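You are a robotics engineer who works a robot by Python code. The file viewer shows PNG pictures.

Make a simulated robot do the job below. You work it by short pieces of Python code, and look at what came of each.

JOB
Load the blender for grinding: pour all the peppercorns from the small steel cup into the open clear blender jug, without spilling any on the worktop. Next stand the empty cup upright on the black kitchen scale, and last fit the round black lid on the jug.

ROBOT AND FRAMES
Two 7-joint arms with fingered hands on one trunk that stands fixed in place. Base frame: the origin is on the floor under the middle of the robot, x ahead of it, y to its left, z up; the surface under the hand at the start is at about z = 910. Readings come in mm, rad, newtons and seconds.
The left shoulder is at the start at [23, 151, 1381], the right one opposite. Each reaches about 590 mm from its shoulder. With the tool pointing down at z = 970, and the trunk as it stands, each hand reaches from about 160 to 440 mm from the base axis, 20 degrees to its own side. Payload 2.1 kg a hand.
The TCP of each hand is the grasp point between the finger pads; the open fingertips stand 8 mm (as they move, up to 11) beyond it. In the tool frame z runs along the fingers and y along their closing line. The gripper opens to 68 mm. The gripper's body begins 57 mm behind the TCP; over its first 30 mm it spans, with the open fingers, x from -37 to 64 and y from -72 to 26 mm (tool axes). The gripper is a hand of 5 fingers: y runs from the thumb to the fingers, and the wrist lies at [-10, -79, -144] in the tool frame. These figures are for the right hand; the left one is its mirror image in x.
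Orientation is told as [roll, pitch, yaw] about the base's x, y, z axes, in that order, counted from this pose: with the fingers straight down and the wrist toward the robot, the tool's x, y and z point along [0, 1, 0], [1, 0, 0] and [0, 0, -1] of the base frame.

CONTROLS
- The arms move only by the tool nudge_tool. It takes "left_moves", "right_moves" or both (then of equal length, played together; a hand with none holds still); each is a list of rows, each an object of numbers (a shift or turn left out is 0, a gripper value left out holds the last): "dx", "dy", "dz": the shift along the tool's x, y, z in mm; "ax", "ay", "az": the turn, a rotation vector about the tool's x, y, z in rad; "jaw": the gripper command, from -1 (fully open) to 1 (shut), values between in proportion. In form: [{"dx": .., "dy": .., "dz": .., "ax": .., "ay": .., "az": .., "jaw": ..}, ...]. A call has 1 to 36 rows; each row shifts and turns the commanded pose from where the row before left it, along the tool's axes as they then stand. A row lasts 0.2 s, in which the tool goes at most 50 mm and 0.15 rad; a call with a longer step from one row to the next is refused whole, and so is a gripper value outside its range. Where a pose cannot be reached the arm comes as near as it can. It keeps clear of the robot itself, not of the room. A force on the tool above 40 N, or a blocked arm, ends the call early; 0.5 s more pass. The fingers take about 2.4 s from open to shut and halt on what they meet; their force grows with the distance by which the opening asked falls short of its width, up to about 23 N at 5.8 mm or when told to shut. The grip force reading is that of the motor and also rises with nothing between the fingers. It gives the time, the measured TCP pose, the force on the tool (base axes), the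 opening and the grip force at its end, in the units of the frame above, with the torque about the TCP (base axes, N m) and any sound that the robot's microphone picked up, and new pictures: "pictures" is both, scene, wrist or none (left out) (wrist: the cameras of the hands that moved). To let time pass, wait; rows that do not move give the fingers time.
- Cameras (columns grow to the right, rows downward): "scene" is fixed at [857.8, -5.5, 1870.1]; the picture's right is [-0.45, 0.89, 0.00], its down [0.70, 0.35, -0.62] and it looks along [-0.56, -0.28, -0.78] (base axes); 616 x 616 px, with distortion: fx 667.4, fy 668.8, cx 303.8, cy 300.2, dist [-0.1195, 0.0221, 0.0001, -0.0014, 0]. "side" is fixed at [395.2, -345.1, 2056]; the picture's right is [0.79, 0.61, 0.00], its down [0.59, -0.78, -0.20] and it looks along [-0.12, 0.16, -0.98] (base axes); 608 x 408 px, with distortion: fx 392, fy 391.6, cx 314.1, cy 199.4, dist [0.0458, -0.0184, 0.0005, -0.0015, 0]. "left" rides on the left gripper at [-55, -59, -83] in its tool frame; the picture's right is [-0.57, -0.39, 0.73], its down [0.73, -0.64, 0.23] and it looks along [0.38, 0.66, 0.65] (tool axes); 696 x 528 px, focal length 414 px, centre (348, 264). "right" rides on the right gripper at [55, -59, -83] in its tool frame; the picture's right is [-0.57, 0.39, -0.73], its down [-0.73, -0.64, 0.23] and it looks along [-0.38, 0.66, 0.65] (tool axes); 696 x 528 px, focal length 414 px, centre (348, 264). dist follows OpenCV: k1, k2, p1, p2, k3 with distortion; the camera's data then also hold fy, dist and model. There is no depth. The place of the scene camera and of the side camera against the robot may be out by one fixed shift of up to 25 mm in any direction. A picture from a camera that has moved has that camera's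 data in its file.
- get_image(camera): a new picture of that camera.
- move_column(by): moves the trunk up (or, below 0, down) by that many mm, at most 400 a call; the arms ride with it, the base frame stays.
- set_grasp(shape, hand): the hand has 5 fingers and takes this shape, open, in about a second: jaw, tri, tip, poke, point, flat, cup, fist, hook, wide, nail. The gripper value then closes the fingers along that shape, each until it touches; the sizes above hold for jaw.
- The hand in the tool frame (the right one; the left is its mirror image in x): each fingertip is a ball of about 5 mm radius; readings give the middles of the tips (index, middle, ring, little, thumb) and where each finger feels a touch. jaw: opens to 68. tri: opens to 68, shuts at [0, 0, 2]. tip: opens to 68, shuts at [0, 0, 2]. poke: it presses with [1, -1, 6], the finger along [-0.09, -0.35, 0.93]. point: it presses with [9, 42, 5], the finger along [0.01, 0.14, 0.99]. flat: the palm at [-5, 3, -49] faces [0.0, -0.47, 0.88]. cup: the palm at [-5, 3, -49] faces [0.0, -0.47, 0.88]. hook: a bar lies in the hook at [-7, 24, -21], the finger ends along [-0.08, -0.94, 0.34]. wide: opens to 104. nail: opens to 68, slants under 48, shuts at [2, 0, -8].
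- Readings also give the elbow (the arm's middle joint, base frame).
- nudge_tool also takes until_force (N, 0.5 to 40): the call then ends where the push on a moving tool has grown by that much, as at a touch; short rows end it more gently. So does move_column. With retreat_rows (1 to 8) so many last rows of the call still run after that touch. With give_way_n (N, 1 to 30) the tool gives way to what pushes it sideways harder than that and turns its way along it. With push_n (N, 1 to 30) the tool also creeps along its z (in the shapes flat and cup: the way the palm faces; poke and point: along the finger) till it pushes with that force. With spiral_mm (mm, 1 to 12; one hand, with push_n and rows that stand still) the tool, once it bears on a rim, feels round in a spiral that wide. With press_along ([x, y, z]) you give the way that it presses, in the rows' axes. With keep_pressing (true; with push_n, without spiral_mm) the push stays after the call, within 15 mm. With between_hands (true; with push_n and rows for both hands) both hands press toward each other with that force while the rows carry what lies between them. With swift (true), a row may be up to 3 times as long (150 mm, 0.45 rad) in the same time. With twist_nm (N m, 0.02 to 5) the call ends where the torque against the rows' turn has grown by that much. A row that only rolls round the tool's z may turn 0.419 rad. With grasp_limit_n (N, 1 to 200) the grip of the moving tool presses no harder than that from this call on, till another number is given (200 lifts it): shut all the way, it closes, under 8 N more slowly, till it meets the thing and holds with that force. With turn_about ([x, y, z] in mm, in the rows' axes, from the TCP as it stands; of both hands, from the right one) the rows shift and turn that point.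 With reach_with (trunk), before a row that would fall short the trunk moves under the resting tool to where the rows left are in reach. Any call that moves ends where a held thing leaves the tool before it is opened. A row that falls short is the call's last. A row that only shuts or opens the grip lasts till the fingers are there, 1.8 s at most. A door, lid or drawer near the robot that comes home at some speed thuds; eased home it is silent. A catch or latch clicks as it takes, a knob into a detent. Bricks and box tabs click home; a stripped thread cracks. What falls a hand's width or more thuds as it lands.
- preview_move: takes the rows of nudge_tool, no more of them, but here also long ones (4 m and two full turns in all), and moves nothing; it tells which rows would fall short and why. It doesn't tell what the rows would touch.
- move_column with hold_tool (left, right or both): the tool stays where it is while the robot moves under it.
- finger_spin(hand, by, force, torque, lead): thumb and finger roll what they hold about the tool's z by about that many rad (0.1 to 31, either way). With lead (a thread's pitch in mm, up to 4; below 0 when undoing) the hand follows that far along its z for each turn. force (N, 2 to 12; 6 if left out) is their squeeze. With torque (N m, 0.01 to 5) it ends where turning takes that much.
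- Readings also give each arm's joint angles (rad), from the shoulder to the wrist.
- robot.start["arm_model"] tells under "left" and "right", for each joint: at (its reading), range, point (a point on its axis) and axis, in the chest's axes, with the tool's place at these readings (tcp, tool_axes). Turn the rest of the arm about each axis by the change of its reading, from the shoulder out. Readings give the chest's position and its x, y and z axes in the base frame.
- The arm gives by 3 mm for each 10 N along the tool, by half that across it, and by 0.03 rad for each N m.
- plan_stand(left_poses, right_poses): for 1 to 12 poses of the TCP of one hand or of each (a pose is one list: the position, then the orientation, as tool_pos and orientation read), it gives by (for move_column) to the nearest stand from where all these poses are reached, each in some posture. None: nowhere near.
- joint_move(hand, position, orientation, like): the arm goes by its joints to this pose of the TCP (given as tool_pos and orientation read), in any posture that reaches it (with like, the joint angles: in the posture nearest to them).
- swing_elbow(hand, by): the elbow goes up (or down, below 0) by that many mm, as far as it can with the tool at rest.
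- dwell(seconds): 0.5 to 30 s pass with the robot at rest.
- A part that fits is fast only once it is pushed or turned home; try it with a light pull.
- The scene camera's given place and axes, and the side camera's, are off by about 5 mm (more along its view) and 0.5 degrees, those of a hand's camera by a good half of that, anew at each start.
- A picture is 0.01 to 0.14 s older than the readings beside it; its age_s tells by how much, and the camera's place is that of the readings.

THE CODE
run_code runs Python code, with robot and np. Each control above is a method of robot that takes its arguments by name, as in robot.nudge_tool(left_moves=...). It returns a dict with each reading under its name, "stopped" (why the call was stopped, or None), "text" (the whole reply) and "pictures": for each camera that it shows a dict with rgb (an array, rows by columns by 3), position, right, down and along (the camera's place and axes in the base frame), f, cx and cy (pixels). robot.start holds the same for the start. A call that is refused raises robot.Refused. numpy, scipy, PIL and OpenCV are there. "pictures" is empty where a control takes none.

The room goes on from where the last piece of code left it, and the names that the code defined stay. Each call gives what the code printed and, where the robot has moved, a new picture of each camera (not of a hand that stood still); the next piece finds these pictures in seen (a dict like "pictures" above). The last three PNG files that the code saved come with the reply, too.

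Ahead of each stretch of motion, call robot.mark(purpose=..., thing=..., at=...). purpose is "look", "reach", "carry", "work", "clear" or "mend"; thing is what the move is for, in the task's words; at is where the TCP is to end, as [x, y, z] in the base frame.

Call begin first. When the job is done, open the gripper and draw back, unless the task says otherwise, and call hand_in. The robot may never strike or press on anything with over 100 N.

Request:
begin()

```text
The code runs in /workdir/runs/start0.
time_s: 0.0
left_tool_pos: [300.4, -14.5, 1564.2]
left_orientation: [0.002, 0.002, 0.001]
left_ft_force: [-0.4, 1.0, -0.7]
left_wrist_torque: [0.01, 0.01, -0.01]
left_opening: 67.7
left_grip_force: 0.1
left_shape: jaw
left_fingertips: [[-2.7, 37.7, 2.2], [6.8, 39.7, 2.8], [18.4, 38.7, 0.0], [27.7, 36.8, -12.0], [0.6, -39.5, 0.6]]
left_joint angles: [2.512, -0.042, -1.29, 0.738, -1.571, 1.958, -2.32]
left_elbow: [148.5, 118.3, 1560.7]
right_tool_pos: [260.2, -294.3, 1428.5]
right_orientation: [-0.003, 0.0, -0.001]
right_ft_force: [0.6, -0.4, 0.1]
right_wrist_torque: [0.01, 0.02, 0.01]
right_opening: 67.6
right_grip_force: 0.0
right_shape: jaw
right_fingertips: [[4.3, 38.5, 1.9], [-6.9, 39.1, 2.8], [-18.3, 38.5, -0.1], [-28.0, 36.2, -11.5], [-0.1, -39.4, 0.8]]
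right_joint angles: [0.192, 1.789, 0.593, 1.878, 1.791, -1.621, 0.422]
right_elbow: [32.8, -364.6, 1444.3]
trunk travel left (down, up): [-620.0, 283.0]
chest position: [5.7, -1.9, 1380.9]
chest axes: [[0.9999, 0.0, -0.014], [0.0, 1.0, 0.0021], [0.014, -0.0021, 0.9999]]
at 0 s; pictures: scene, right, left, side
```

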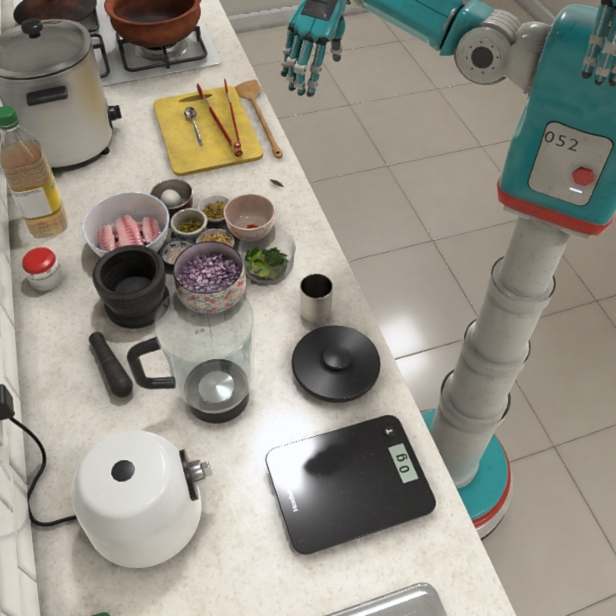

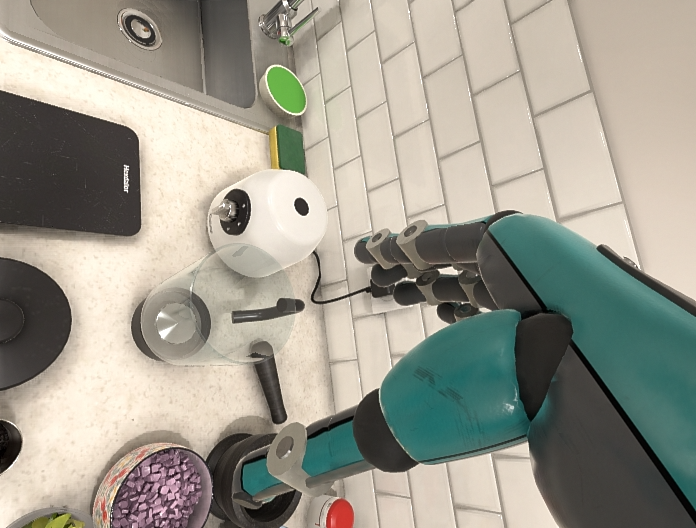

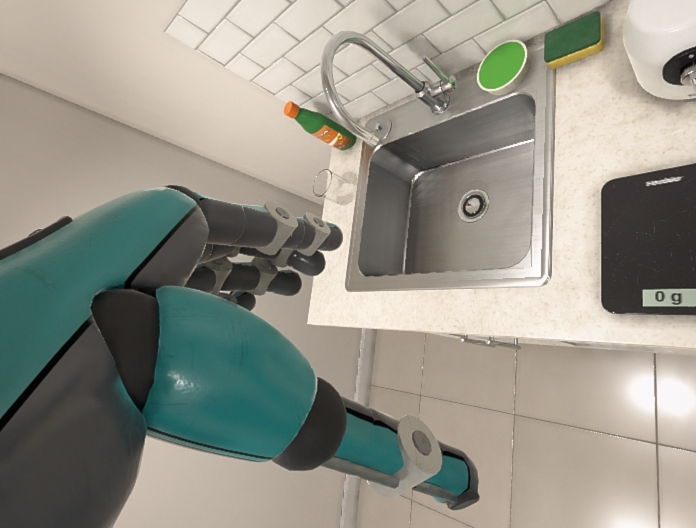

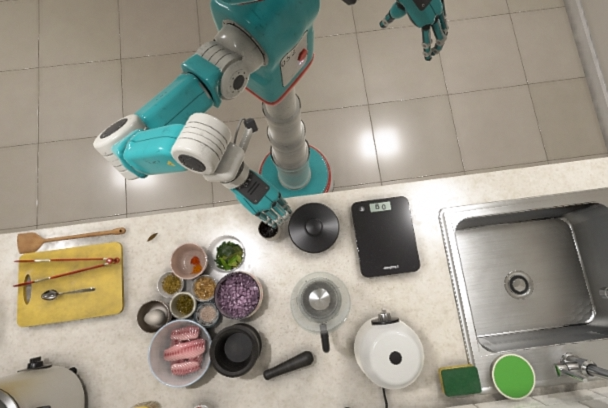

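```python
import json
S=robot.start
for k,v in S.items():
    if k not in ('pictures','text'): print(k, v)
for k,p in S['pictures'].items():
    print(k,{a:(b if a!='rgb' else b.shape) for a,b in p.items()})
from PIL import Image
def crop(p,box,s,name):
    im=Image.fromarray(np.asarray(p['rgb']).astype(np.uint8)).crop(box)
    im=im.resize((im.width*s,im.height*s),Image.BICUBIC); im.save(name)
P0=S['pictures']
crop(P0['scene'],(120,240,400,440),4,'a.png')
crop(P0['side'],(220,180,440,370),5,'b.png')
crop(P0['right'],(0,200,350,528),3,'c.png')
```

```text
stopped None
time_s 0.0
left_tool_pos [300.4, -14.5, 1564.2]
left_orientation [0.002, 0.002, 0.001]
left_ft_force [-0.4, 1.0, -0.7]
left_wrist_torque [0.01, 0.01, -0.01]
left_opening 67.7
left_grip_force 0.1
left_shape jaw
left_fingertips [[-2.7, 37.7, 2.2], [6.8, 39.7, 2.8], [18.4, 38.7, 0.0], [27.7, 36.8, -12.0], [0.6, -39.5, 0.6]]
left_joint angles [2.512, -0.042, -1.29, 0.738, -1.571, 1.958, -2.32]
left_elbow [148.5, 118.3, 1560.7]
right_tool_pos [260.2, -294.3, 1428.5]
right_orientation [-0.003, 0.0, -0.001]
right_ft_force [0.6, -0.4, 0.1]
right_wrist_torque [0.01, 0.02, 0.01]
right_opening 67.6
right_grip_force 0.0
right_shape jaw
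right_fingertips [[4.3, 38.5, 1.9], [-6.9, 39.1, 2.8], [-18.3, 38.5, -0.1], [-28.0, 36.2, -11.5], [-0.1, -39.4, 0.8]]
right_joint angles [0.192, 1.789, 0.593, 1.878, 1.791, -1.621, 0.422]
right_elbow [32.8, -364.6, 1444.3]
trunk travel left (down, up) [-620.0, 283.0]
chest position [5.7, -1.9, 1380.9]
chest axes [[0.9999, 0.0, -0.014], [0.0, 1.0, 0.0021], [0.014, -0.0021, 0.9999]]
arm_model {'left': {'at': [2.5124, -0.04154, -1.29015, 0.7388, -1.57115, 1.95774, -2.32042], 'range': [[-1.15192, 2.96706], [-0.40143, 2.56563], [-2.56563, 2.56563], [0.03491, 2.51327], [-2.86234, 2.86234], [-2.00713, 2.00713], [-3.00197, 3.00197]], 'point': [[16.4, 94.6, 0.0], [16.4, 153.8, -0.1], [54.7, 151.2, 52.9], [138.0, 120.8, 180.0], [169.9, 94.5, 235.7], [206.4, 1.9, 330.0], [240.1, 1.8, 286.6]], 'axis': [[0.0, -1.0, 0.0021], [-0.8101, 0.0013, 0.5864], [-0.5859, 0.0398, -0.8094], [0.7716, -0.278, -0.5721], [-0.2663, 0.6756, -0.6875], [0.5774, 0.6829, 0.4475], [-0.6143, 0.0024, 0.7891]], 'slides': [False, False, False, False, False, False, False], 'tcp': [287.8, -8.4, 187.4], 'tool_axes': [[-0.0002, 1.0, -0.0032], [0.9999, 0.0003, 0.0157], [0.0157, -0.0032, -0.9999]]}, 'right': {'at': [0.19268, 1.78896, 0.59306, 1.87745, 1.79053, -1.62211, 0.42202], 'range': [[-1.15192, 2.96706], [-0.40143, 2.56563], [-2.56563, 2.56563], [0.03491, 2.51327], [-2.86234, 2.86234], [-2.00713, 2.00713], [-3.00197, 3.00197]], 'point': [[16.4, -88.7, 0.4], [16.3, -147.9, 0.5], [13.6, -211.8, 14.6], [25.1, -357.9, 65.0], [73.8, -354.0, 114.2], [168.1, -297.6, 196.2], [201.9, -297.8, 152.9]], 'axis': [[0.0, -1.0, 0.0021], [-0.981, -0.0004, -0.1941], [-0.042, -0.9758, 0.2145], [-0.7054, 0.181, 0.6853], [0.6873, 0.4113, 0.5987], [0.323, -0.9113, 0.2552], [0.6144, -0.0031, -0.789]], 'slides': [False, False, False,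 False, False, False, False], 'tcp': [249.6, -288.3, 53.6], 'tool_axes': [[0.0001, 1.0, -0.0039], [0.9999, -0.0001, 0.0159], [0.0159, -0.0039, -0.9999]]}}
scene {'position': array([ 857.8,   -5.5, 1870.1]), 'right': array([-0.45 ,  0.893,  0.   ]), 'down': array([ 0.6992,  0.3523, -0.6221]), 'along': array([-0.5556, -0.2799, -0.7829]), 'f': 667.4, 'cx': 303.8, 'cy': 300.2, 'fy': 668.8, 'dist': array([-1.195e-01,  2.210e-02,  1.000e-04, -1.400e-03,  0.000e+00]), 'model': 'radial', 'age_s': 0.031, 'rgb': (616, 616, 3)}
right {'position': array([ 200.6, -239.7, 1512. ]), 'right': array([ 0.3872, -0.5669,  0.7271]), 'down': array([-0.6413, -0.7322, -0.2293]), 'along': array([ 0.6624, -0.3775, -0.647 ]), 'f': 414.3, 'cx': 348.0, 'cy': 264.0, 'age_s': 0.019, 'rgb': (528, 696, 3)}
left {'position': array([ 243. ,  -69.8, 1646.8]), 'right': array([-0.3881, -0.5648, -0.7283]), 'down': array([-0.6405,  0.7335, -0.2276]), 'along': array([ 0.6627,  0.3782, -0.6464]), 'f': 414.3, 'cx': 348.0, 'cy': 264.0, 'age_s': 0.02, 'rgb': (528, 696, 3)}
side {'position': array([ 395.2, -345.1, 2056. ]), 'right': array([0.7945, 0.6073, 0.    ]), 'down': array([ 0.5946, -0.7778, -0.2035]), 'along': array([-0.1236,  0.1616, -0.9791]), 'f': 392.0, 'cx': 314.1, 'cy': 199.4, 'fy': 391.6, 'dist': array([ 0.0458, -0.0184,  0.0005, -0.0015,  0.    ]), 'model': 'radial', 'age_s': 0.037, 'rgb': (408, 608, 3)}
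at 0 s; pictures: a.png, b.png, c.png
```

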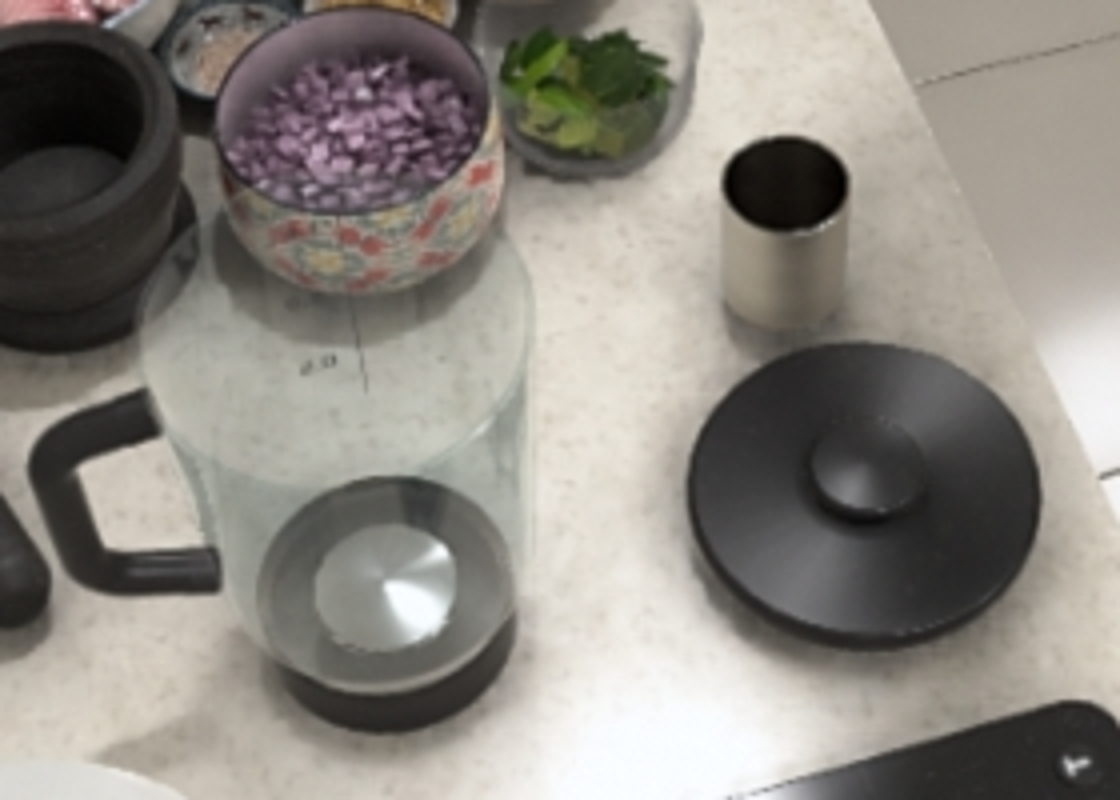

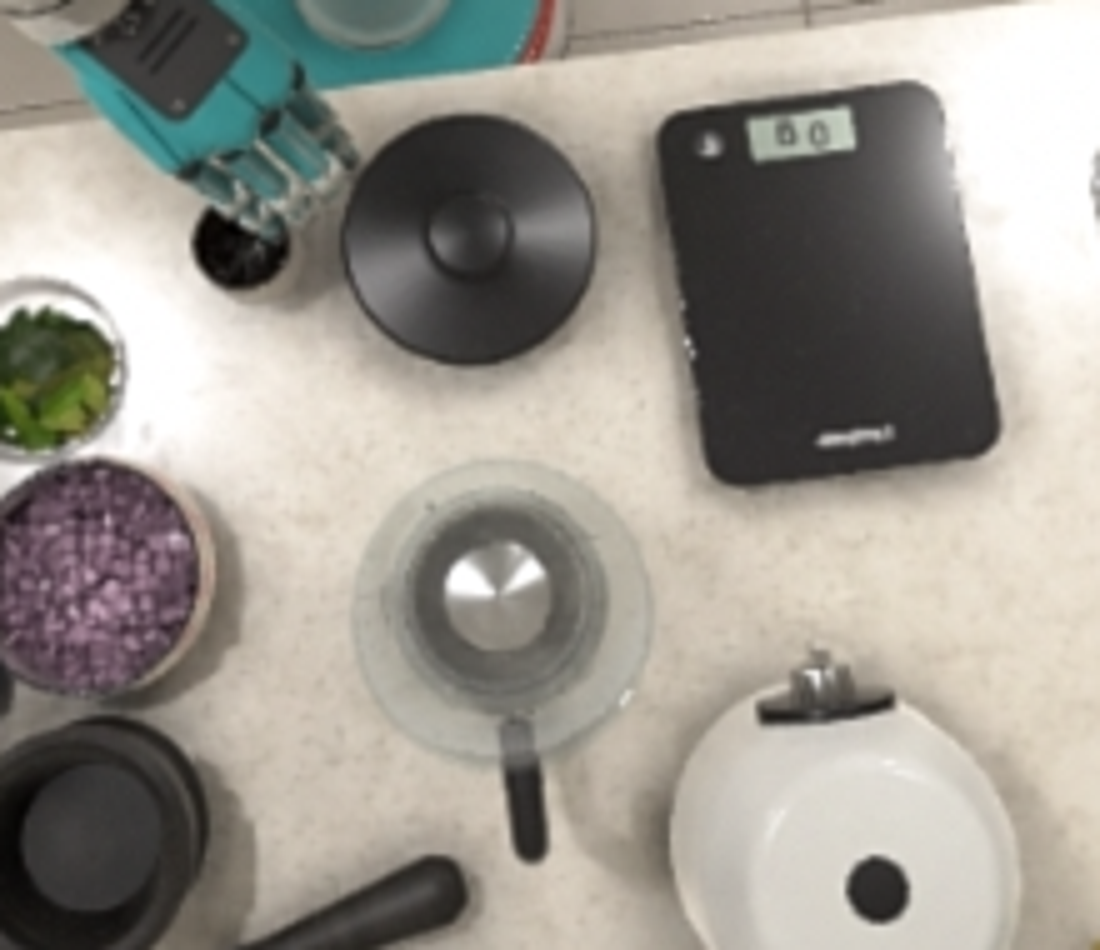

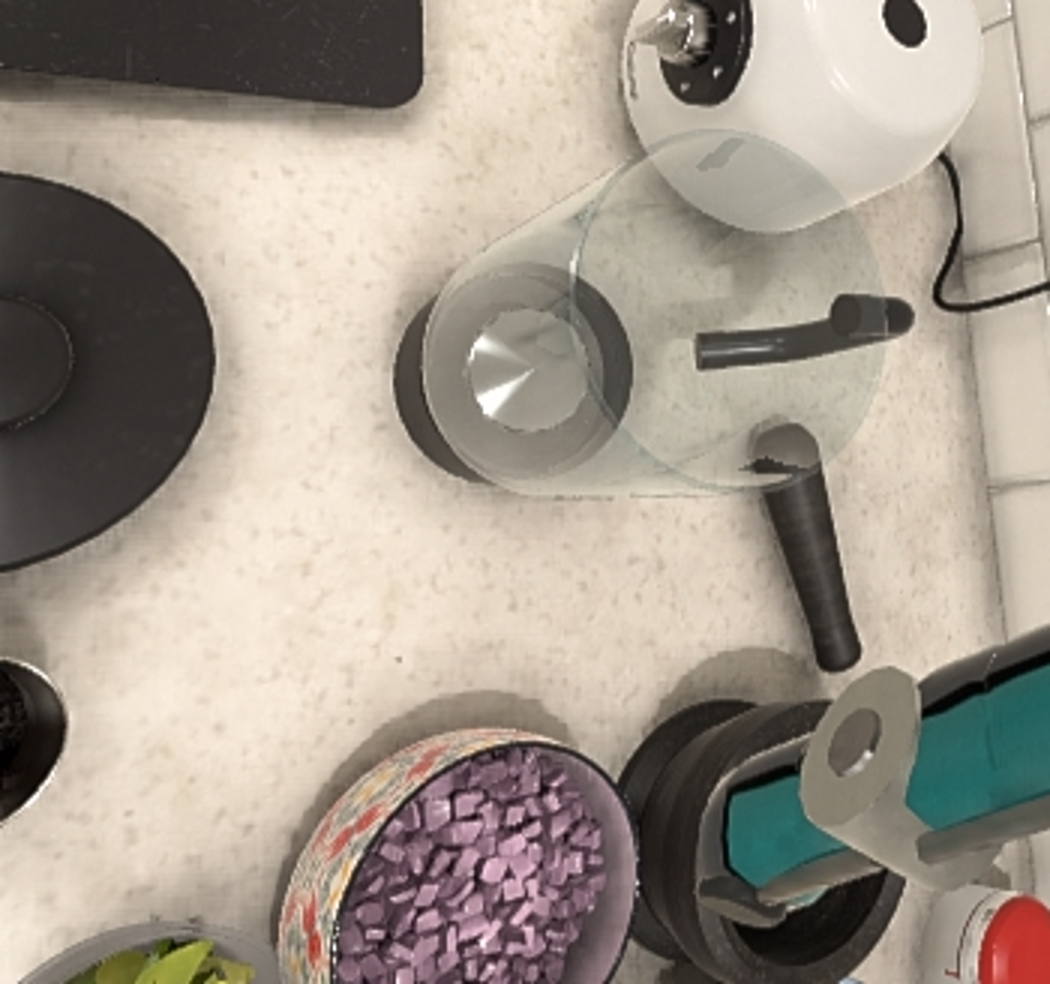

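```python
import cv2
from scipy.spatial.transform import Rotation as Rot
from scipy.optimize import least_squares
from PIL import ImageDraw
np.set_printoptions(precision=3,suppress=True,linewidth=160)
def camK(p): return np.array([[p['f'],0,p['cx']],[0,p.get('fy',p['f']),p['cy']],[0,0,1.]])
def camR(p): return np.array([p['right'],p['down'],p['along']],float)
def proj(p,X):
    X=np.atleast_2d(np.array(X,float)); Xc=(X-np.array(p['position']))@camR(p).T
    x=Xc[:,0]/Xc[:,2]; y=Xc[:,1]/Xc[:,2]
    d=p.get('dist',None)
    if d is not None:
        k1,k2,p1,p2,k3=d; r2=x*x+y*y; g=1+k1*r2+k2*r2*r2+k3*r2**3
        x,y=x*g+2*p1*x*y+p2*(r2+2*x*x), y*g+p1*(r2+2*y*y)+2*p2*x*y
    return np.c_[p['f']*x+p['cx'],p.get('fy',p['f'])*y+p['cy']]
def ray(p,uv):
    uv=np.array(uv,float).reshape(-1,1,2)
    d=p.get('dist',None)
    n=cv2.undistortPointsIter(uv,camK(p),np.array(d if d is not None else np.zeros(5),float),None,None,(3,50,1e-9)).reshape(-1,2)
    r=np.c_[n,np.ones(len(n))]@camR(p)
    return r/np.linalg.norm(r,axis=1)[:,None]
def onz(p,uv,z):
    r=ray(p,uv); o=np.array(p['position']); return o+r*((z-o[2])/r[:,2])[:,None]
def tri(obs):
    A=np.zeros((3,3));b=np.zeros(3)
    for p,uv in obs:
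        r=ray(p,uv)[0];M=np.eye(3)-np.outer(r,r);A+=M;b+=M@np.array(p['position'])
    X=np.linalg.solve(A,b); return X,[ (proj(p,X)[0]-uv).round(1).tolist() for p,uv in obs]
def gcrop(p,box,s,name,step=10,curves=(),gamma=1.0,grid=True):
    a=np.asarray(p['rgb']).astype(float)
    a=(255*(a/255)**gamma).astype(np.uint8)
    im=Image.fromarray(a).crop(box)
    im=im.resize((im.width*s,im.height*s),Image.BICUBIC); d=ImageDraw.Draw(im)
    if grid:
      for x in range((box[0]//step+1)*step,box[2],step):
        X=(x-box[0]+.5)*s; d.line([(X,0),(X,8)],fill=(255,0,0)); d.text((X+2,8),str(x),fill=(255,0,0))
        for y in range((box[1]//step+1)*step,box[3],step):
            Y=(y-box[1]+.5)*s; d.ellipse([X-1,Y-1,X+1,Y+1],fill=(255,0,0))
      for y in range((box[1]//step+1)*step,box[3],step):
        Y=(y-box[1]+.5)*s; d.line([(0,Y),(8,Y)],fill=(255,0,0)); d.text((10,Y-4),str(y),fill=(255,0,0))
    cols=[(0,255,0),(0,128,255),(255,0,255),(255,255,0),(0,255,255)]
    for i,c in enumerate(curves):
        uv=proj(p,c)
        for u,v in uv:
            X=(u-box[0]+.5)*s;Y=(v-box[1]+.5)*s; d.ellipse([X-1,Y-1,X+1,Y+1],fill=cols[i%5])
    im.save(name)
def circ(c,r,n=48):
    t=np.linspace(0,2*np.pi,n,endpoint=False); return np.c_[c[0]+r*np.cos(t),c[1]+r*np.sin(t),np.full(n,c[2])]
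gcrop(P0['scene'],(60,400,450,580),3,'a.png',20)
gcrop(P0['right'],(0,50,340,300),3,'b.png',20)
gcrop(P0['left'],(440,0,696,340),3,'c.png',20)
```

```text
at 0 s; pictures: a.png, b.png, c.png
```

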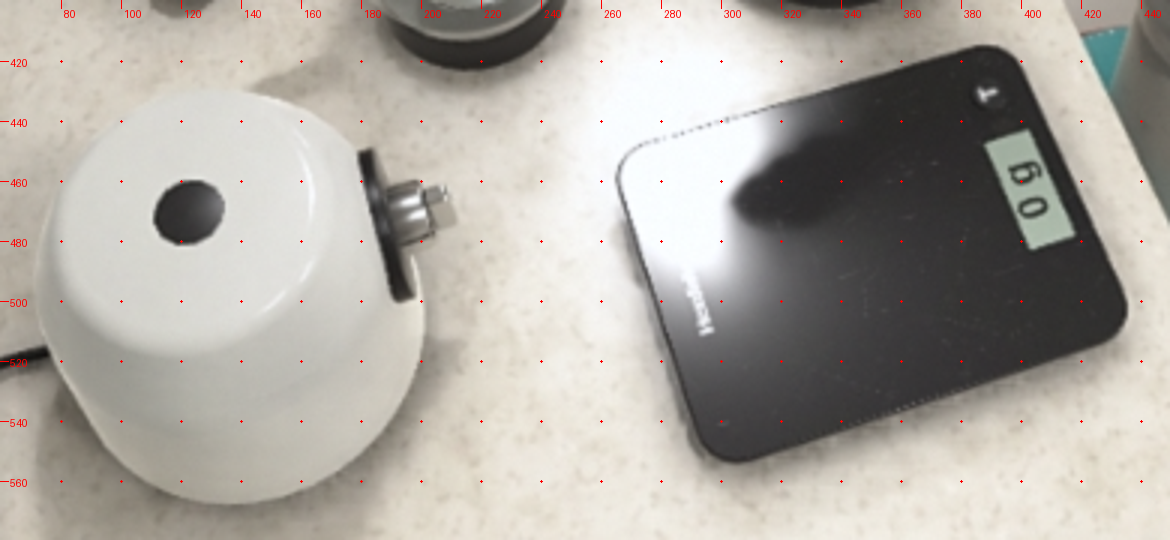

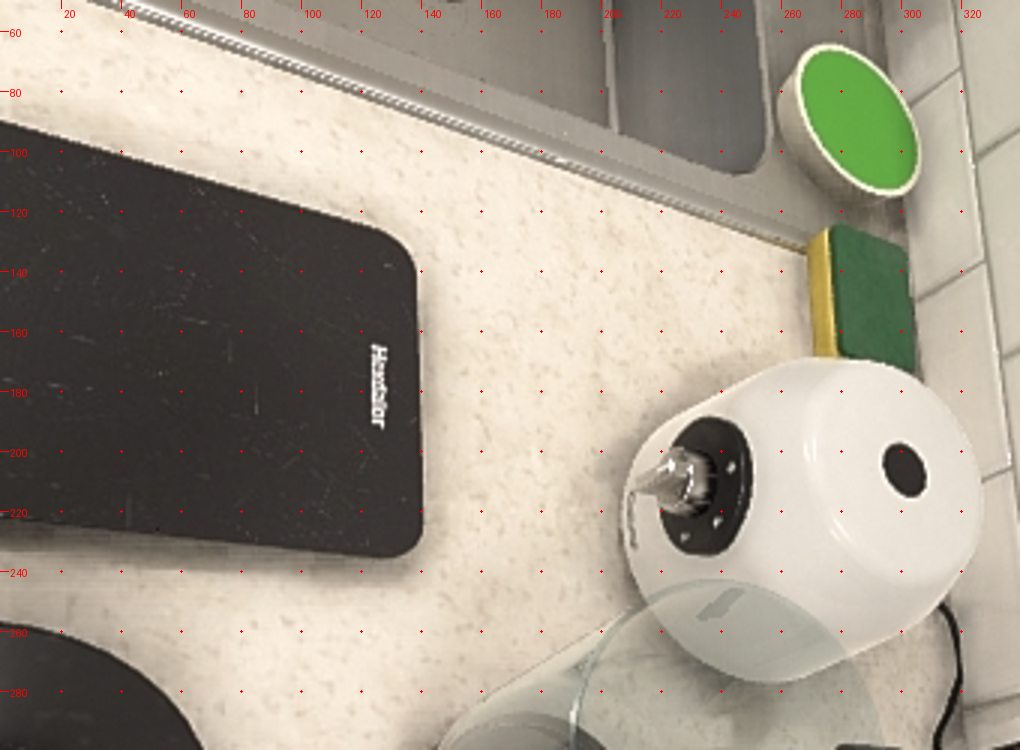

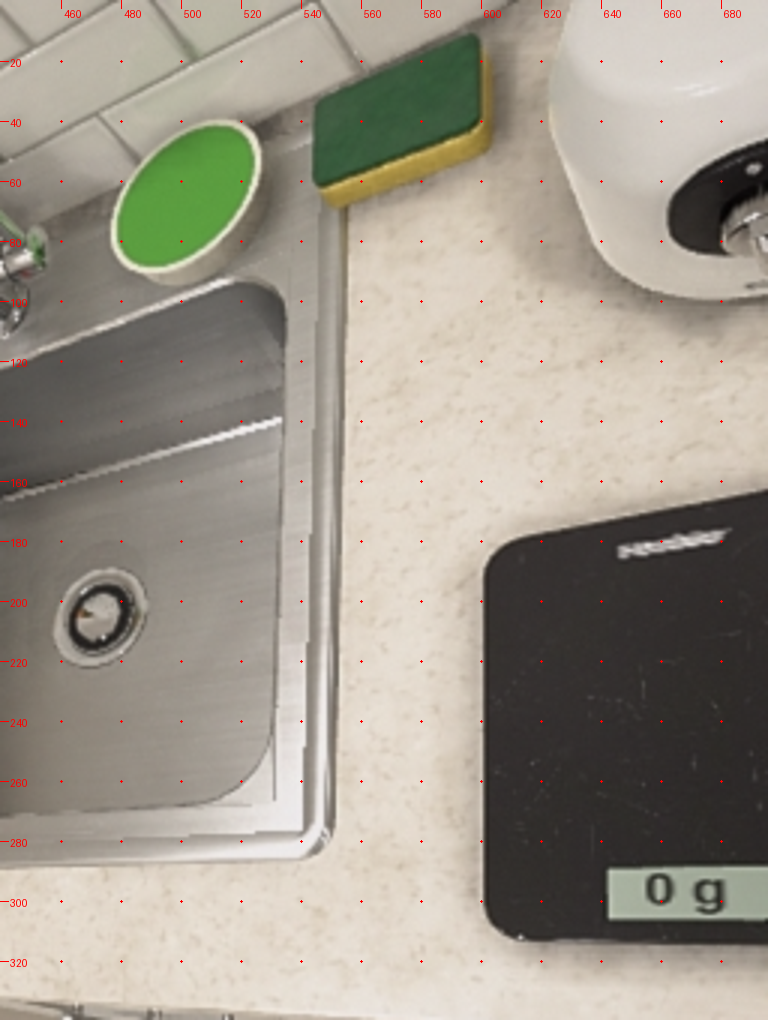

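```python
gcrop(P0['side'],(340,180,560,408),5,'a.png',20)
gcrop(P0['side'],(150,200,370,408),5,'b.png',20)
gcrop(P0['scene'],(10,170,300,440),4,'c.png',20)
```

```text
at 0 s; pictures: a.png, b.png, c.png
```

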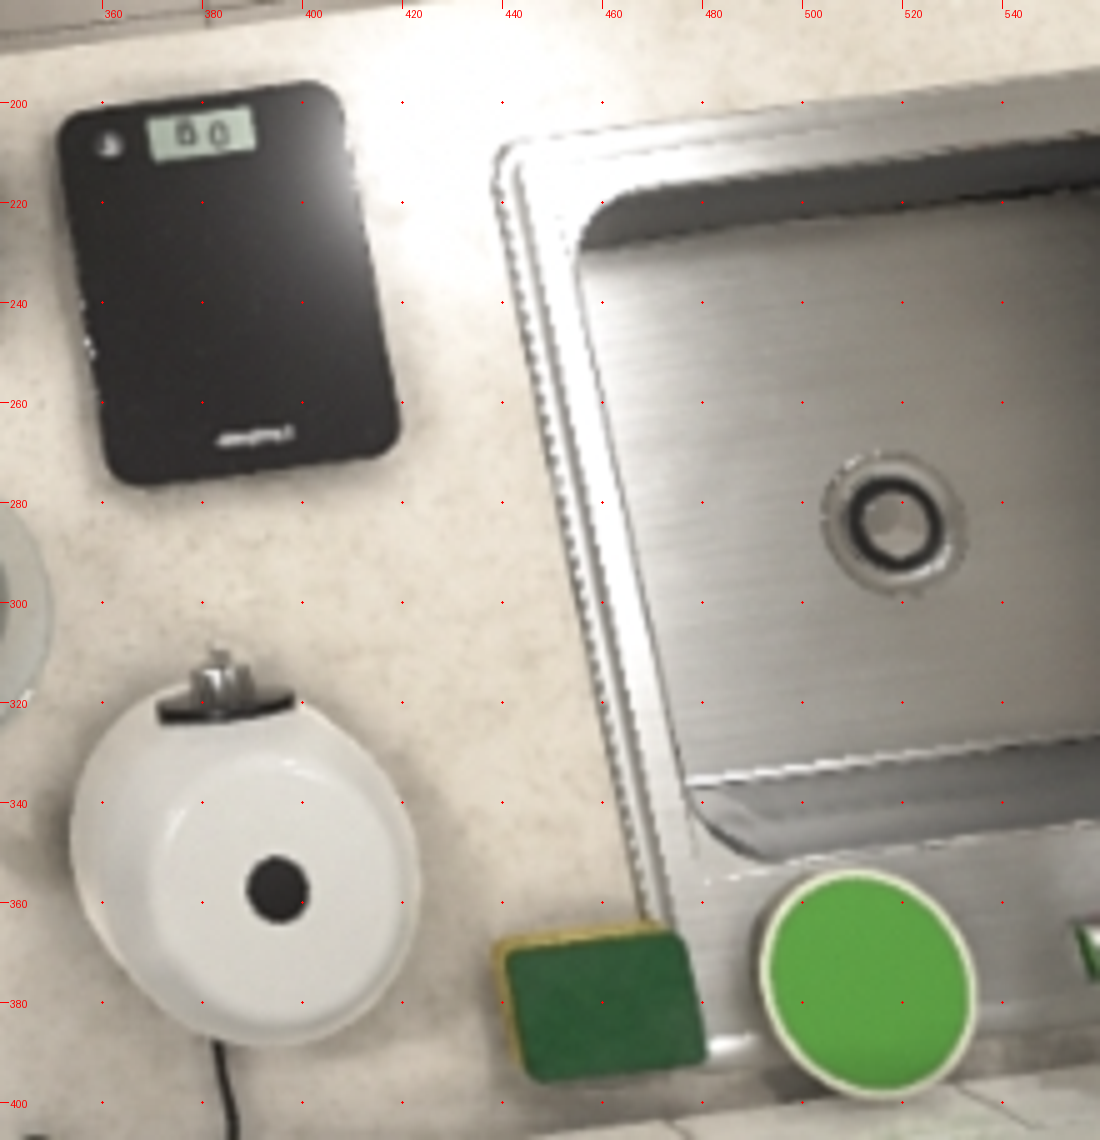

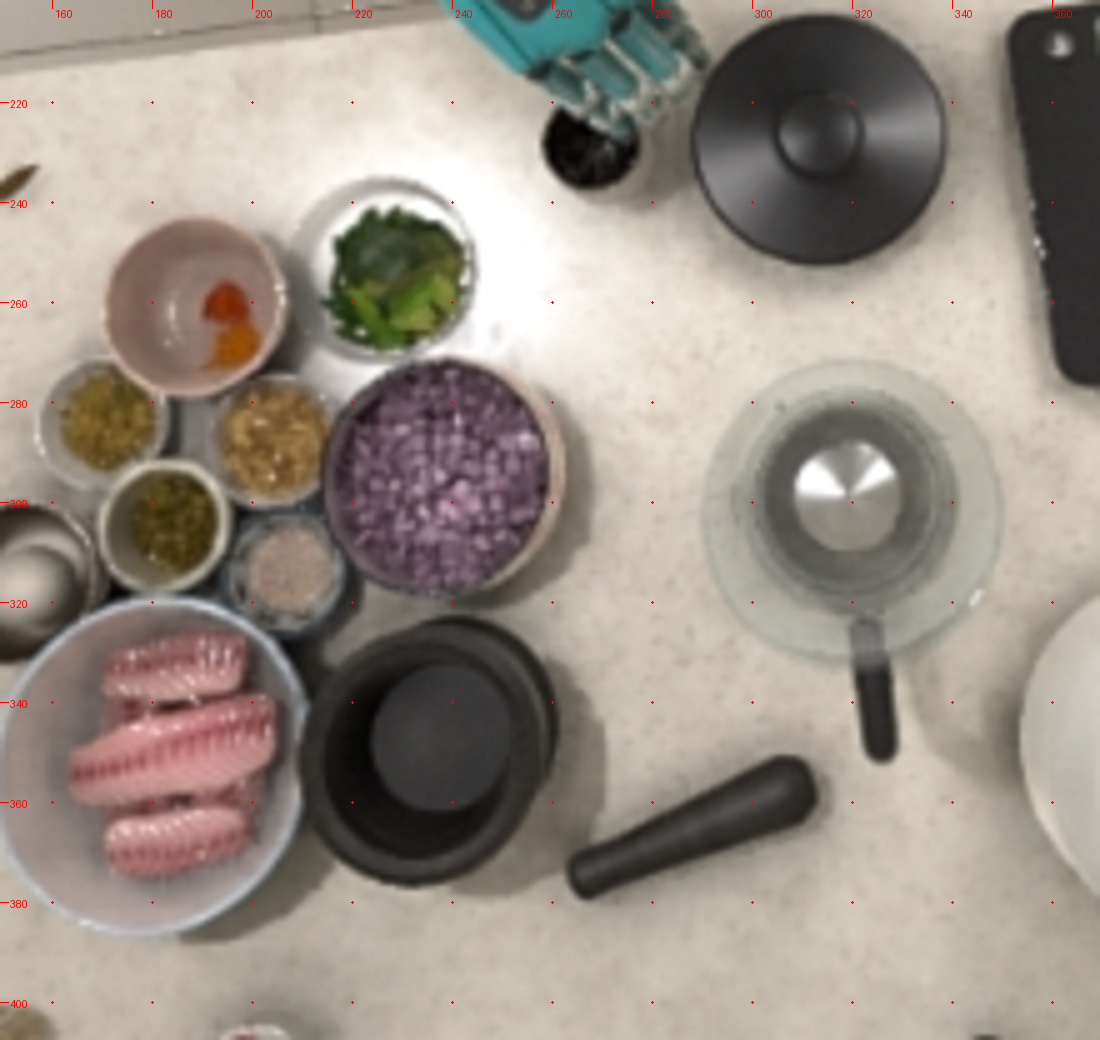

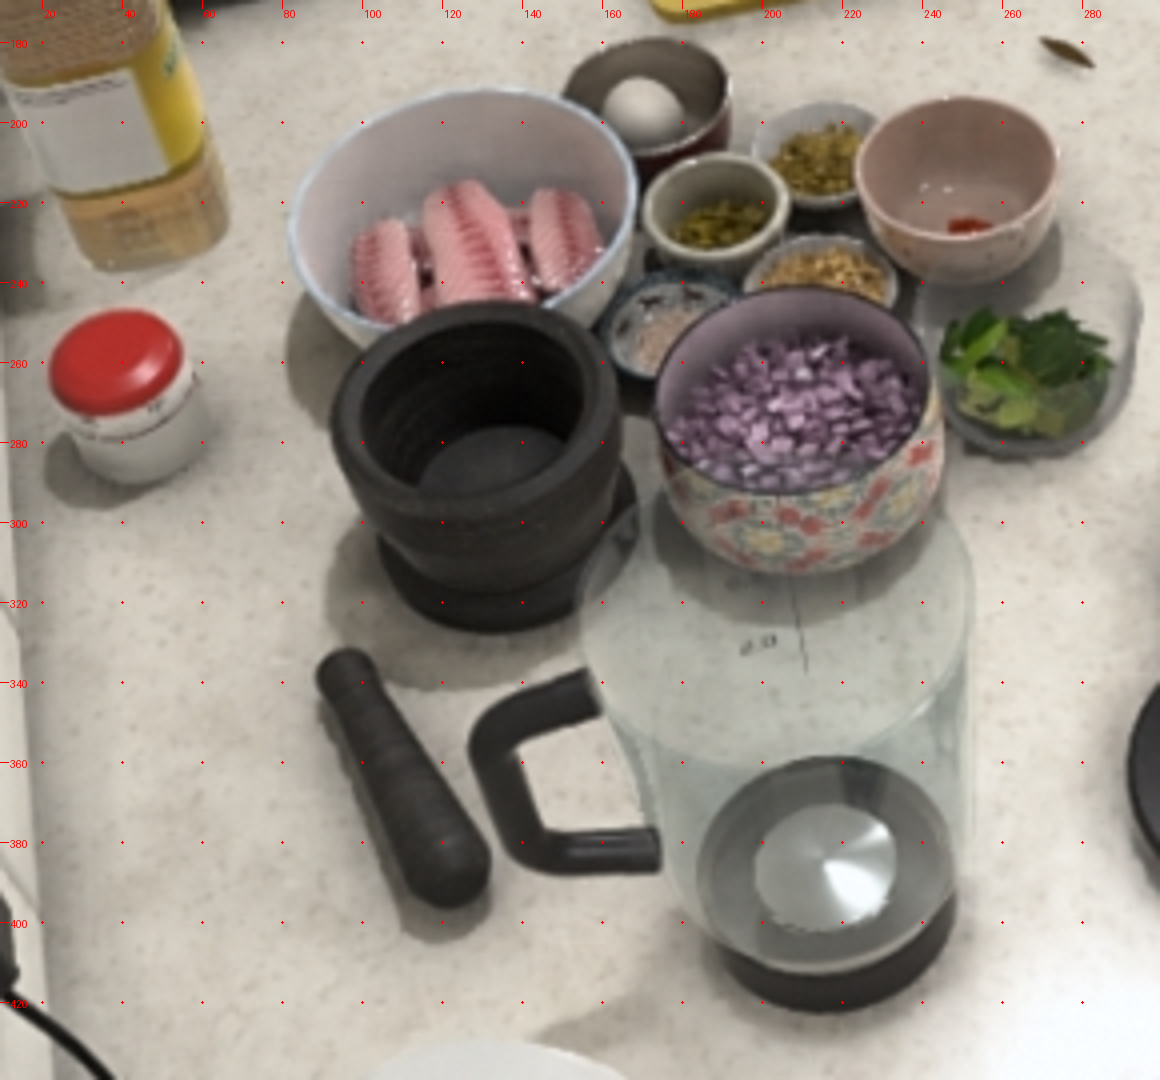

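```python
pts={
'dot':{'scene':(122.5,470.3),'side':(395.1,357.5),'right':(301.4,206.2)},
'tub':{'side':(513,376),'right':(285.8,89.5),'left':(501.8,66.5)},
'drain':{'side':(518.8,284.3),'left':(473.3,205.3)},
'hub':{'scene':(215.3,385.3),'side':(319.3,298.8),'right':(177.3,323)},
'H':{'scene':(295,511),'right':(126,164.3),'left':(645.5,183),'side':(398,265.7)},
'd1':{'scene':(403,483),'side':(390.7,209.3),'left':(642.3,289)},
'd2':{'scene':(417.7,478),'side':(389.5,200.8),'left':(642.3,305.7)},
'd3':{'scene':(387.5,447),'side':(370.3,211.8)},
'd4':{'scene':(402.7,442.7),'side':(368.7,203.3)},
'leaf':{'scene':(283,185.7),'side':(157,232.8)},
'p1':{'scene':(121.5,386),'side':(306,357.5),'right':(261.5,352)},
'p2':{'scene':(96,338.5),'side':(267.5,374.5),'right':(279,416)},
}
for k,o in pts.items(): print(k,tri([(P0[c],np.array(uv)) for c,uv in o.items()]))
def adj(p,v):
    q=dict(p); q['position']=np.array(p['position'])+v[:3]; R=Rot.from_rotvec(v[3:6]).as_matrix()
    for a in('right','down','along'): q[a]=R@np.array(p[a])
    return q
cams=['scene','side','right','left']
X0=[tri([(P0[c],np.array(uv)) for c,uv in o.items()])[0] for o in pts.values()]
def unpack(x):
    C={}
    for i,c in enumerate(cams):
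        v=x[6*i:6*i+6].copy()
        if i<2: v[:3]+=x[24:27]
        C[c]=adj(P0[c],v)
    return C
def res(x):
    C=unpack(x); r=[]
    for i in range(4):
        s=(5,.0087) if i<2 else (3,.005)
        r+=list(x[6*i:6*i+3]/s[0])+list(x[6*i+3:6*i+6]/s[1])
    r+=list(x[24:27]/15)
    for j,o in enumerate(pts.values()):
        for c,uv in o.items(): r+=list((proj(C[c],x[27+3*j:30+3*j])[0]-uv)/0.5)
    return np.array(r)
sol=least_squares(res,np.r_[np.zeros(27),np.ravel(X0)],x_scale='jac')
print(sol.cost,sol.x[:24].reshape(4,6),sol.x[24:27])
C0=unpack(sol.x)
for k,o in pts.items(): print(k,tri([(C0[c],np.array(uv)) for c,uv in o.items()]))
print('cup',tri([(C0['scene'],np.array((316.1,285.3))),(C0['side'],np.array((267.8,228)))]))
print('lid',tri([(C0['scene'],np.array((335.7,361.5))),(C0['side'],np.array((313.3,227.3)))]))
print('knob',tri([(C0['scene'],np.array((336.5,356))),(C0['side'],np.array((313.3,226.5)))]))
print('jug',tri([(C0['scene'],np.array((204,321))),(C0['side'],np.array((320,301.7))),(C0['right'],np.array((245,303)))]))
```

```text
dot (array([ 648.116, -370.911, 1075.353]), [[0.0, 1.4], [-1.9, -0.1], [0.6, -2.1]])
tub (array([ 950.905, -224.159,  949.459]), [[-0.9, 1.0], [0.5, -1.6], [0.2, 1.3]])
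drain (array([916.297,  41.803, 766.186]), [[-0.9, 0.4], [-1.1, 0.3]])
hub (array([ 432.268, -376.064,  965.959]), [[0.0, 0.3], [-1.3, 0.1], [-0.0, -2.2]])
H (array([ 553.516, -175.052,  951.379]), [[-1.5, 0.4], [-0.8, -5.4], [2.3, 1.7], [-1.3, 1.0]])
d1 (array([446.978, -54.299, 956.958]), [[-1.9, -0.7], [-0.1, 0.0], [-1.7, 1.6]])
d2 (array([430.281, -37.166, 957.792]), [[-1.4, -0.7], [-0.2, 0.3], [-1.9, 1.6]])
d3 (array([404.75 , -94.54 , 957.832]), [[-0.7, 0.1], [0.0, -0.3]])
d4 (array([386.775, -76.796, 955.489]), [[-0.6, 0.1], [0.0, -0.3]])
leaf (array([ -34.701, -504.118,  957.203]), [[-0.7, 0.1], [0.0, -0.6]])
p1 (array([ 496.243, -514.604,  952.31 ]), [[0.6, 0.7], [-0.6, -0.2], [1.0, -0.3]])
p2 (array([ 441.06 , -607.164,  951.854]), [[1.4, 1.8], [-0.5, -0.6], [2.6, 0.6]])
6.479026475078028 [[ 0.51  -0.313 -1.866  0.007 -0.01   0.004]
 [ 0.383 -0.695  1.226 -0.002  0.     0.004]
 [ 1.231  0.63   0.601 -0.001  0.001 -0.003]
 [-1.553 -0.267 -0.371 -0.     0.002  0.   ]] [ 8.038 -9.077 -5.763]
dot (array([ 663.462, -379.152, 1057.291]), [[-0.1, -0.1], [0.0, 0.0], [-0.1, -0.1]])
tub (array([ 962.615, -228.894,  937.28 ]), [[0.1, -0.2], [0.0, 0.3], [-0.1, -0.1]])
drain (array([935.441,  42.855, 732.892]), [[-0.0, 0.0], [0.0, 0.0]])
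hub (array([ 443.753, -386.739,  935.366]), [[0.3, 0.0], [-0.2, 0.2], [0.1, -0.3]])
H (array([ 565.839, -179.406,  925.694]), [[0.3, -0.3], [-0.1, -0.3], [0.2, 0.3], [0.1, 0.4]])
d1 (array([454.902, -57.194, 921.054]), [[-0.3, 0.1], [-0.1, -0.2], [-0.1, -0.0]])
d2 (array([437.55 , -39.478, 921.556]), [[0.3, 0.1], [-0.2, 0.0], [-0.1, -0.2]])
d3 (array([ 412.337, -100.373,  923.607]), [[-0.2, 0.0], [-0.0, -0.1]])
d4 (array([393.822, -82.251, 921.067]), [[-0.1, -0.0], [-0.0, -0.0]])
leaf (array([ -43.344, -525.397,  907.222]), [[-0.2, 0.0], [-0.0, -0.2]])
p1 (array([ 509.696, -529.136,  922.501]), [[-0.2, -0.4], [0.3, 0.1], [-0.4, 0.2]])
p2 (array([ 452.978, -625.763,  919.328]), [[0.2, 0.3], [-0.1, -0.2], [0.4, 0.1]])
cup (array([ 214.419, -321.432,  974.174]), [[-0.1, -0.0], [-0.0, -0.1]])
lid (array([ 308.376, -237.823,  923.443]), [[-0.2, 0.0], [-0.0, -0.1]])
knob (array([ 308.22 , -237.493,  940.119]), [[-0.4, 0.0], [-0.0, -0.2]])
jug (array([ 442.108, -385.655, 1108.725]), [[0.0, 0.2], [-0.3, -0.1], [0.3, -0.4]])
at 0 s; pictures: none, as the robot has not moved
```

```python
cupc=np.array([214.4,-321.4,974.2]); lidc=np.array([308.4,-237.8,923.4]); knobc=np.array([308.2,-237.5,942]); jugc=np.array([442.1,-385.7,1108.7])
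cv=[circ(cupc,26.5),circ([*cupc[:2],909],26.5),circ(lidc,73),circ(knobc,23.5),circ(jugc,70)]
gcrop(C0['scene'],(280,260,395,410),7,'a.png',10,cv,gamma=.6)
gcrop(C0['side'],(245,190,360,345),7,'b.png',10,cv,gamma=.7)
gcrop(C0['right'],(0,230,320,490),4,'c.png',20,cv,gamma=.7)
```

```text
at 0 s; pictures: a.png, b.png, c.png
```

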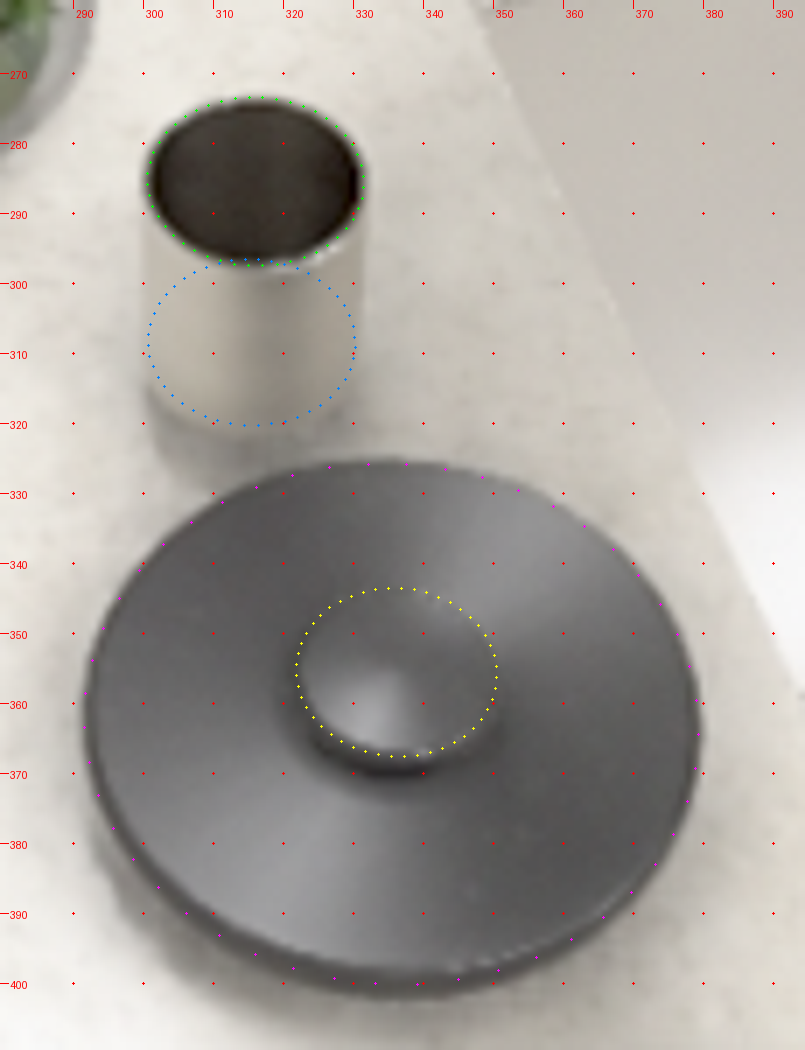

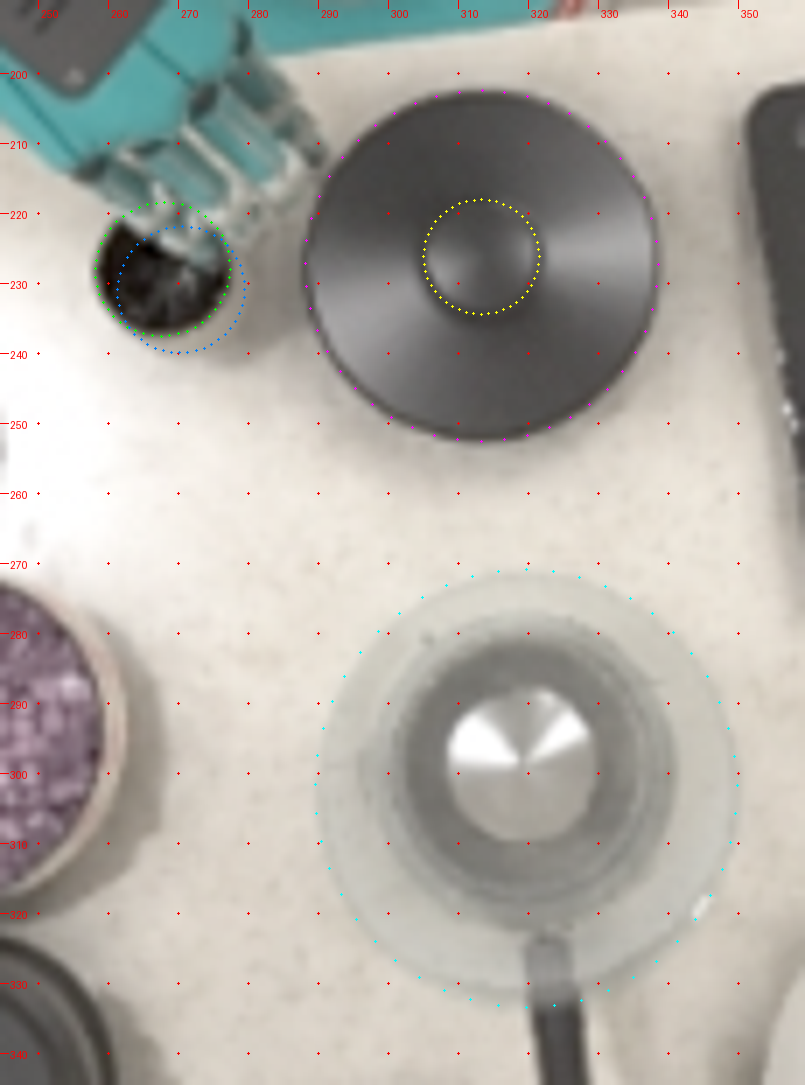

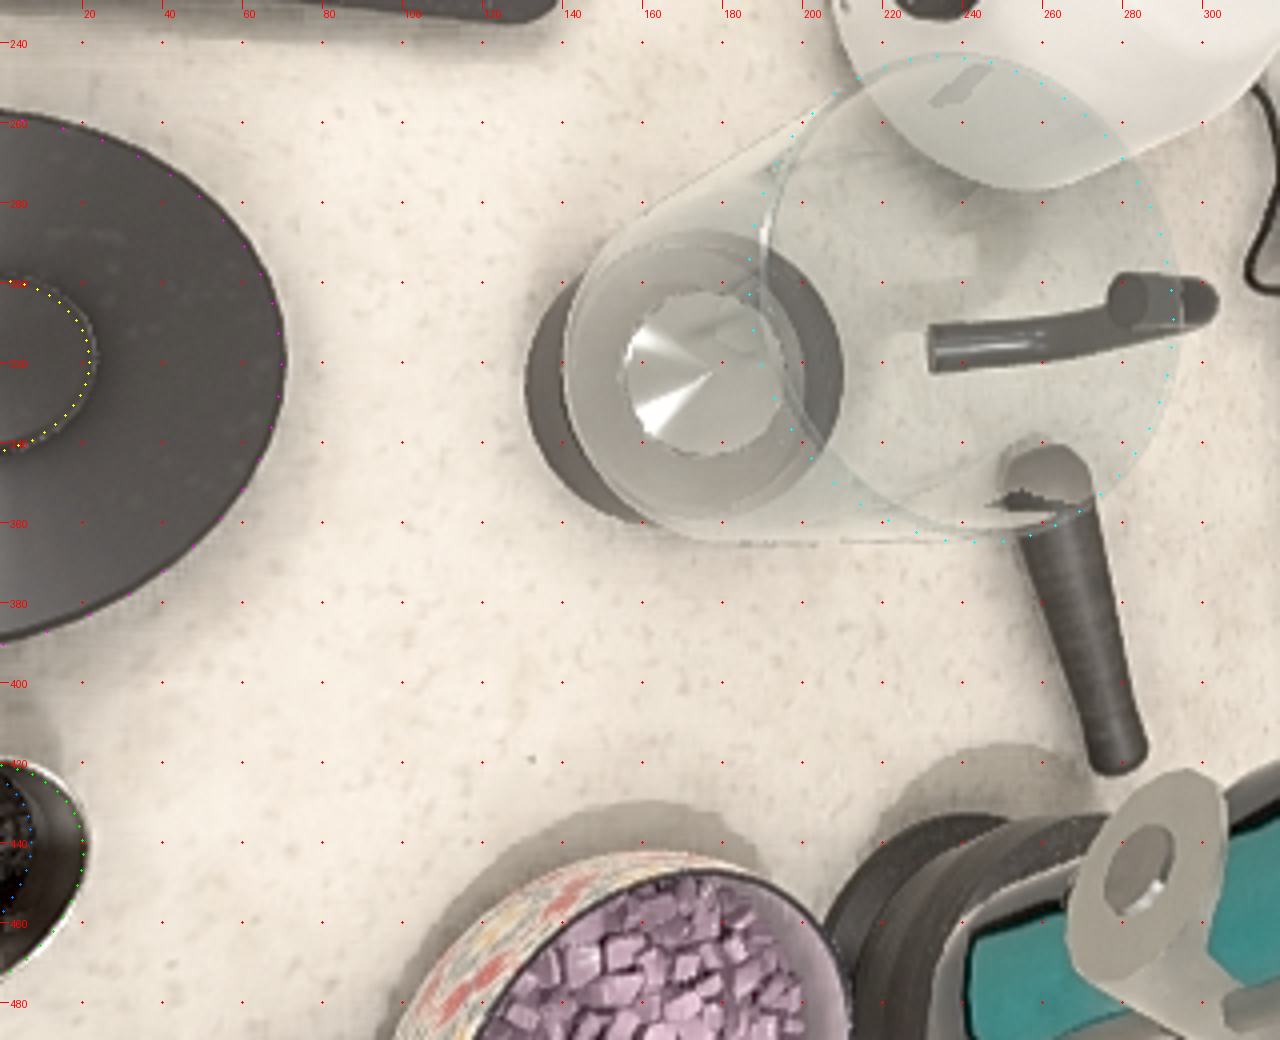

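```python
R00=np.array([[0,1,0],[1,0,0],[0,0,-1.]]).T
def o2R(o): return Rot.from_euler('xyz',o).as_matrix()@R00
def R2o(R): return Rot.from_matrix(R@R00.T).as_euler('xyz')
def Rz(a): return Rot.from_rotvec([0,0,np.radians(a)]).as_matrix()
def Rax(ax,a): return Rot.from_rotvec(np.array(ax,float)/np.linalg.norm(ax)*np.radians(a)).as_matrix()
def sideR(az,t):
    t=np.radians(t)
    return Rz(az)@np.array([[np.sin(t),0,np.cos(t)],[0,-1,0],[np.cos(t),0,-np.sin(t)]]).T
def pose6(p,R): return [float(v) for v in list(p)+list(R2o(R))]
print('edge',onz(C0['side'],[(150,213.5),(340,190.2),(560,163)],908),onz(C0['scene'],[(347,260),(394,356)],908))
print('scale',onz(C0['side'],[(350.3,202.5),(407.3,194.5),(420.5,269.7),(361.5,277.5),(361.5,208.3)],923))
print('herb',tri([(C0['scene'],np.array((266,254))),(C0['side'],np.array((226,253)))]), onz(C0['side'],[(226,253),(245,253)],950))
print('onion',tri([(C0['scene'],np.array((207.5,267))),(C0['side'],np.array((237,295.3)))]))
AM=S['arm_model']['right']; q0=np.array(AM['at']); rng=np.array(AM['range'])
chR=np.array(S['chest axes']).T; chP=np.array(S['chest position'])
def fk(q,dz=0):
    R=np.eye(3);t=np.zeros(3);J=[]
    for i in range(7):
        p=np.array(AM['point'][i]);a=np.array(AM['axis'][i]);a=a/np.linalg.norm(a)
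        J.append(R@p+t)
        Ri=Rot.from_rotvec(a*(q[i]-q0[i])).as_matrix()
        t=R@(p-Ri@p)+t;R=R@Ri
    o=chP+[0,0,dz]
    return chR@(R@np.array(AM['tcp'])+t)+o, chR@R@np.array(AM['tool_axes']).T, np.array(J)@chR.T+o
def ik(p,R,qi,dz=0,w=1.0):
    def f(q):
        pp,RR,_=fk(q,dz)
        return np.r_[pp-p,200*Rot.from_matrix(RR@R.T).as_rotvec(),w*(q-qi)]
    s=least_squares(f,np.clip(qi,rng[:,0]+.021,rng[:,1]-.021),bounds=(rng[:,0]+.02,rng[:,1]-.02))
    return s.x,np.linalg.norm(s.fun[:6])
print(fk(q0))
J=fk(q0)[2]; print(np.linalg.norm(J[3]-J[1]),np.linalg.norm(J[5]-J[3]))
Rg=sideR(-5,18)
poses=[pose6([214,-321,952],Rg),pose6([430,-400,1170],sideR(5,18)),pose6([490,-125,968],sideR(35,18)),pose6([308,-238,936],Rz(-25)@R00),pose6([443,-386,1130],Rz(-25)@R00),pose6([443,-386,1170],Rz(-25)@R00)]
print(robot.plan_stand(right_poses=poses)['text'])
```

```text
edge [[ -97.219 -495.895  908.   ]
 [ 302.306  -99.301  908.   ]
 [ 773.654  369.246  908.   ]] [[  83.624 -319.201  908.   ]
 [ 243.863 -157.104  908.   ]]
scale [[ 349.81  -113.87   923.   ]
 [ 468.167    7.687  923.   ]
 [ 621.824 -148.504  923.   ]
 [ 503.09  -267.834  923.   ]
 [ 386.048 -107.789  923.   ]]
herb (array([ 160.68 , -448.573,  936.359]), [[1.1, -0.2], [-0.1, 0.7]]) [[ 162.454 -445.8    950.   ]
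 [ 204.236 -413.79   950.   ]]
onion (array([ 262.709, -510.921,  971.87 ]), [[-0.3, 0.0], [-0.0, -0.2]])
(array([ 256.025, -290.313, 1430.395]), array([[ 0.   ,  1.   ,  0.002],
       [ 1.   , -0.   , -0.002],
       [-0.002,  0.002, -1.   ]]), array([[  22.104,  -90.601, 1380.884],
       [  22.005, -149.801, 1380.861],
       [  19.503, -213.731, 1394.863],
       [  31.707, -359.936, 1444.791],
       [  81.091, -356.14 , 1493.312],
       [ 176.53 , -299.912, 1574.102],
       [ 209.72 , -300.021, 1530.333]]))
219.85904636975795 203.2189984327265
by: None
at 0 s; pictures: scene, side
```

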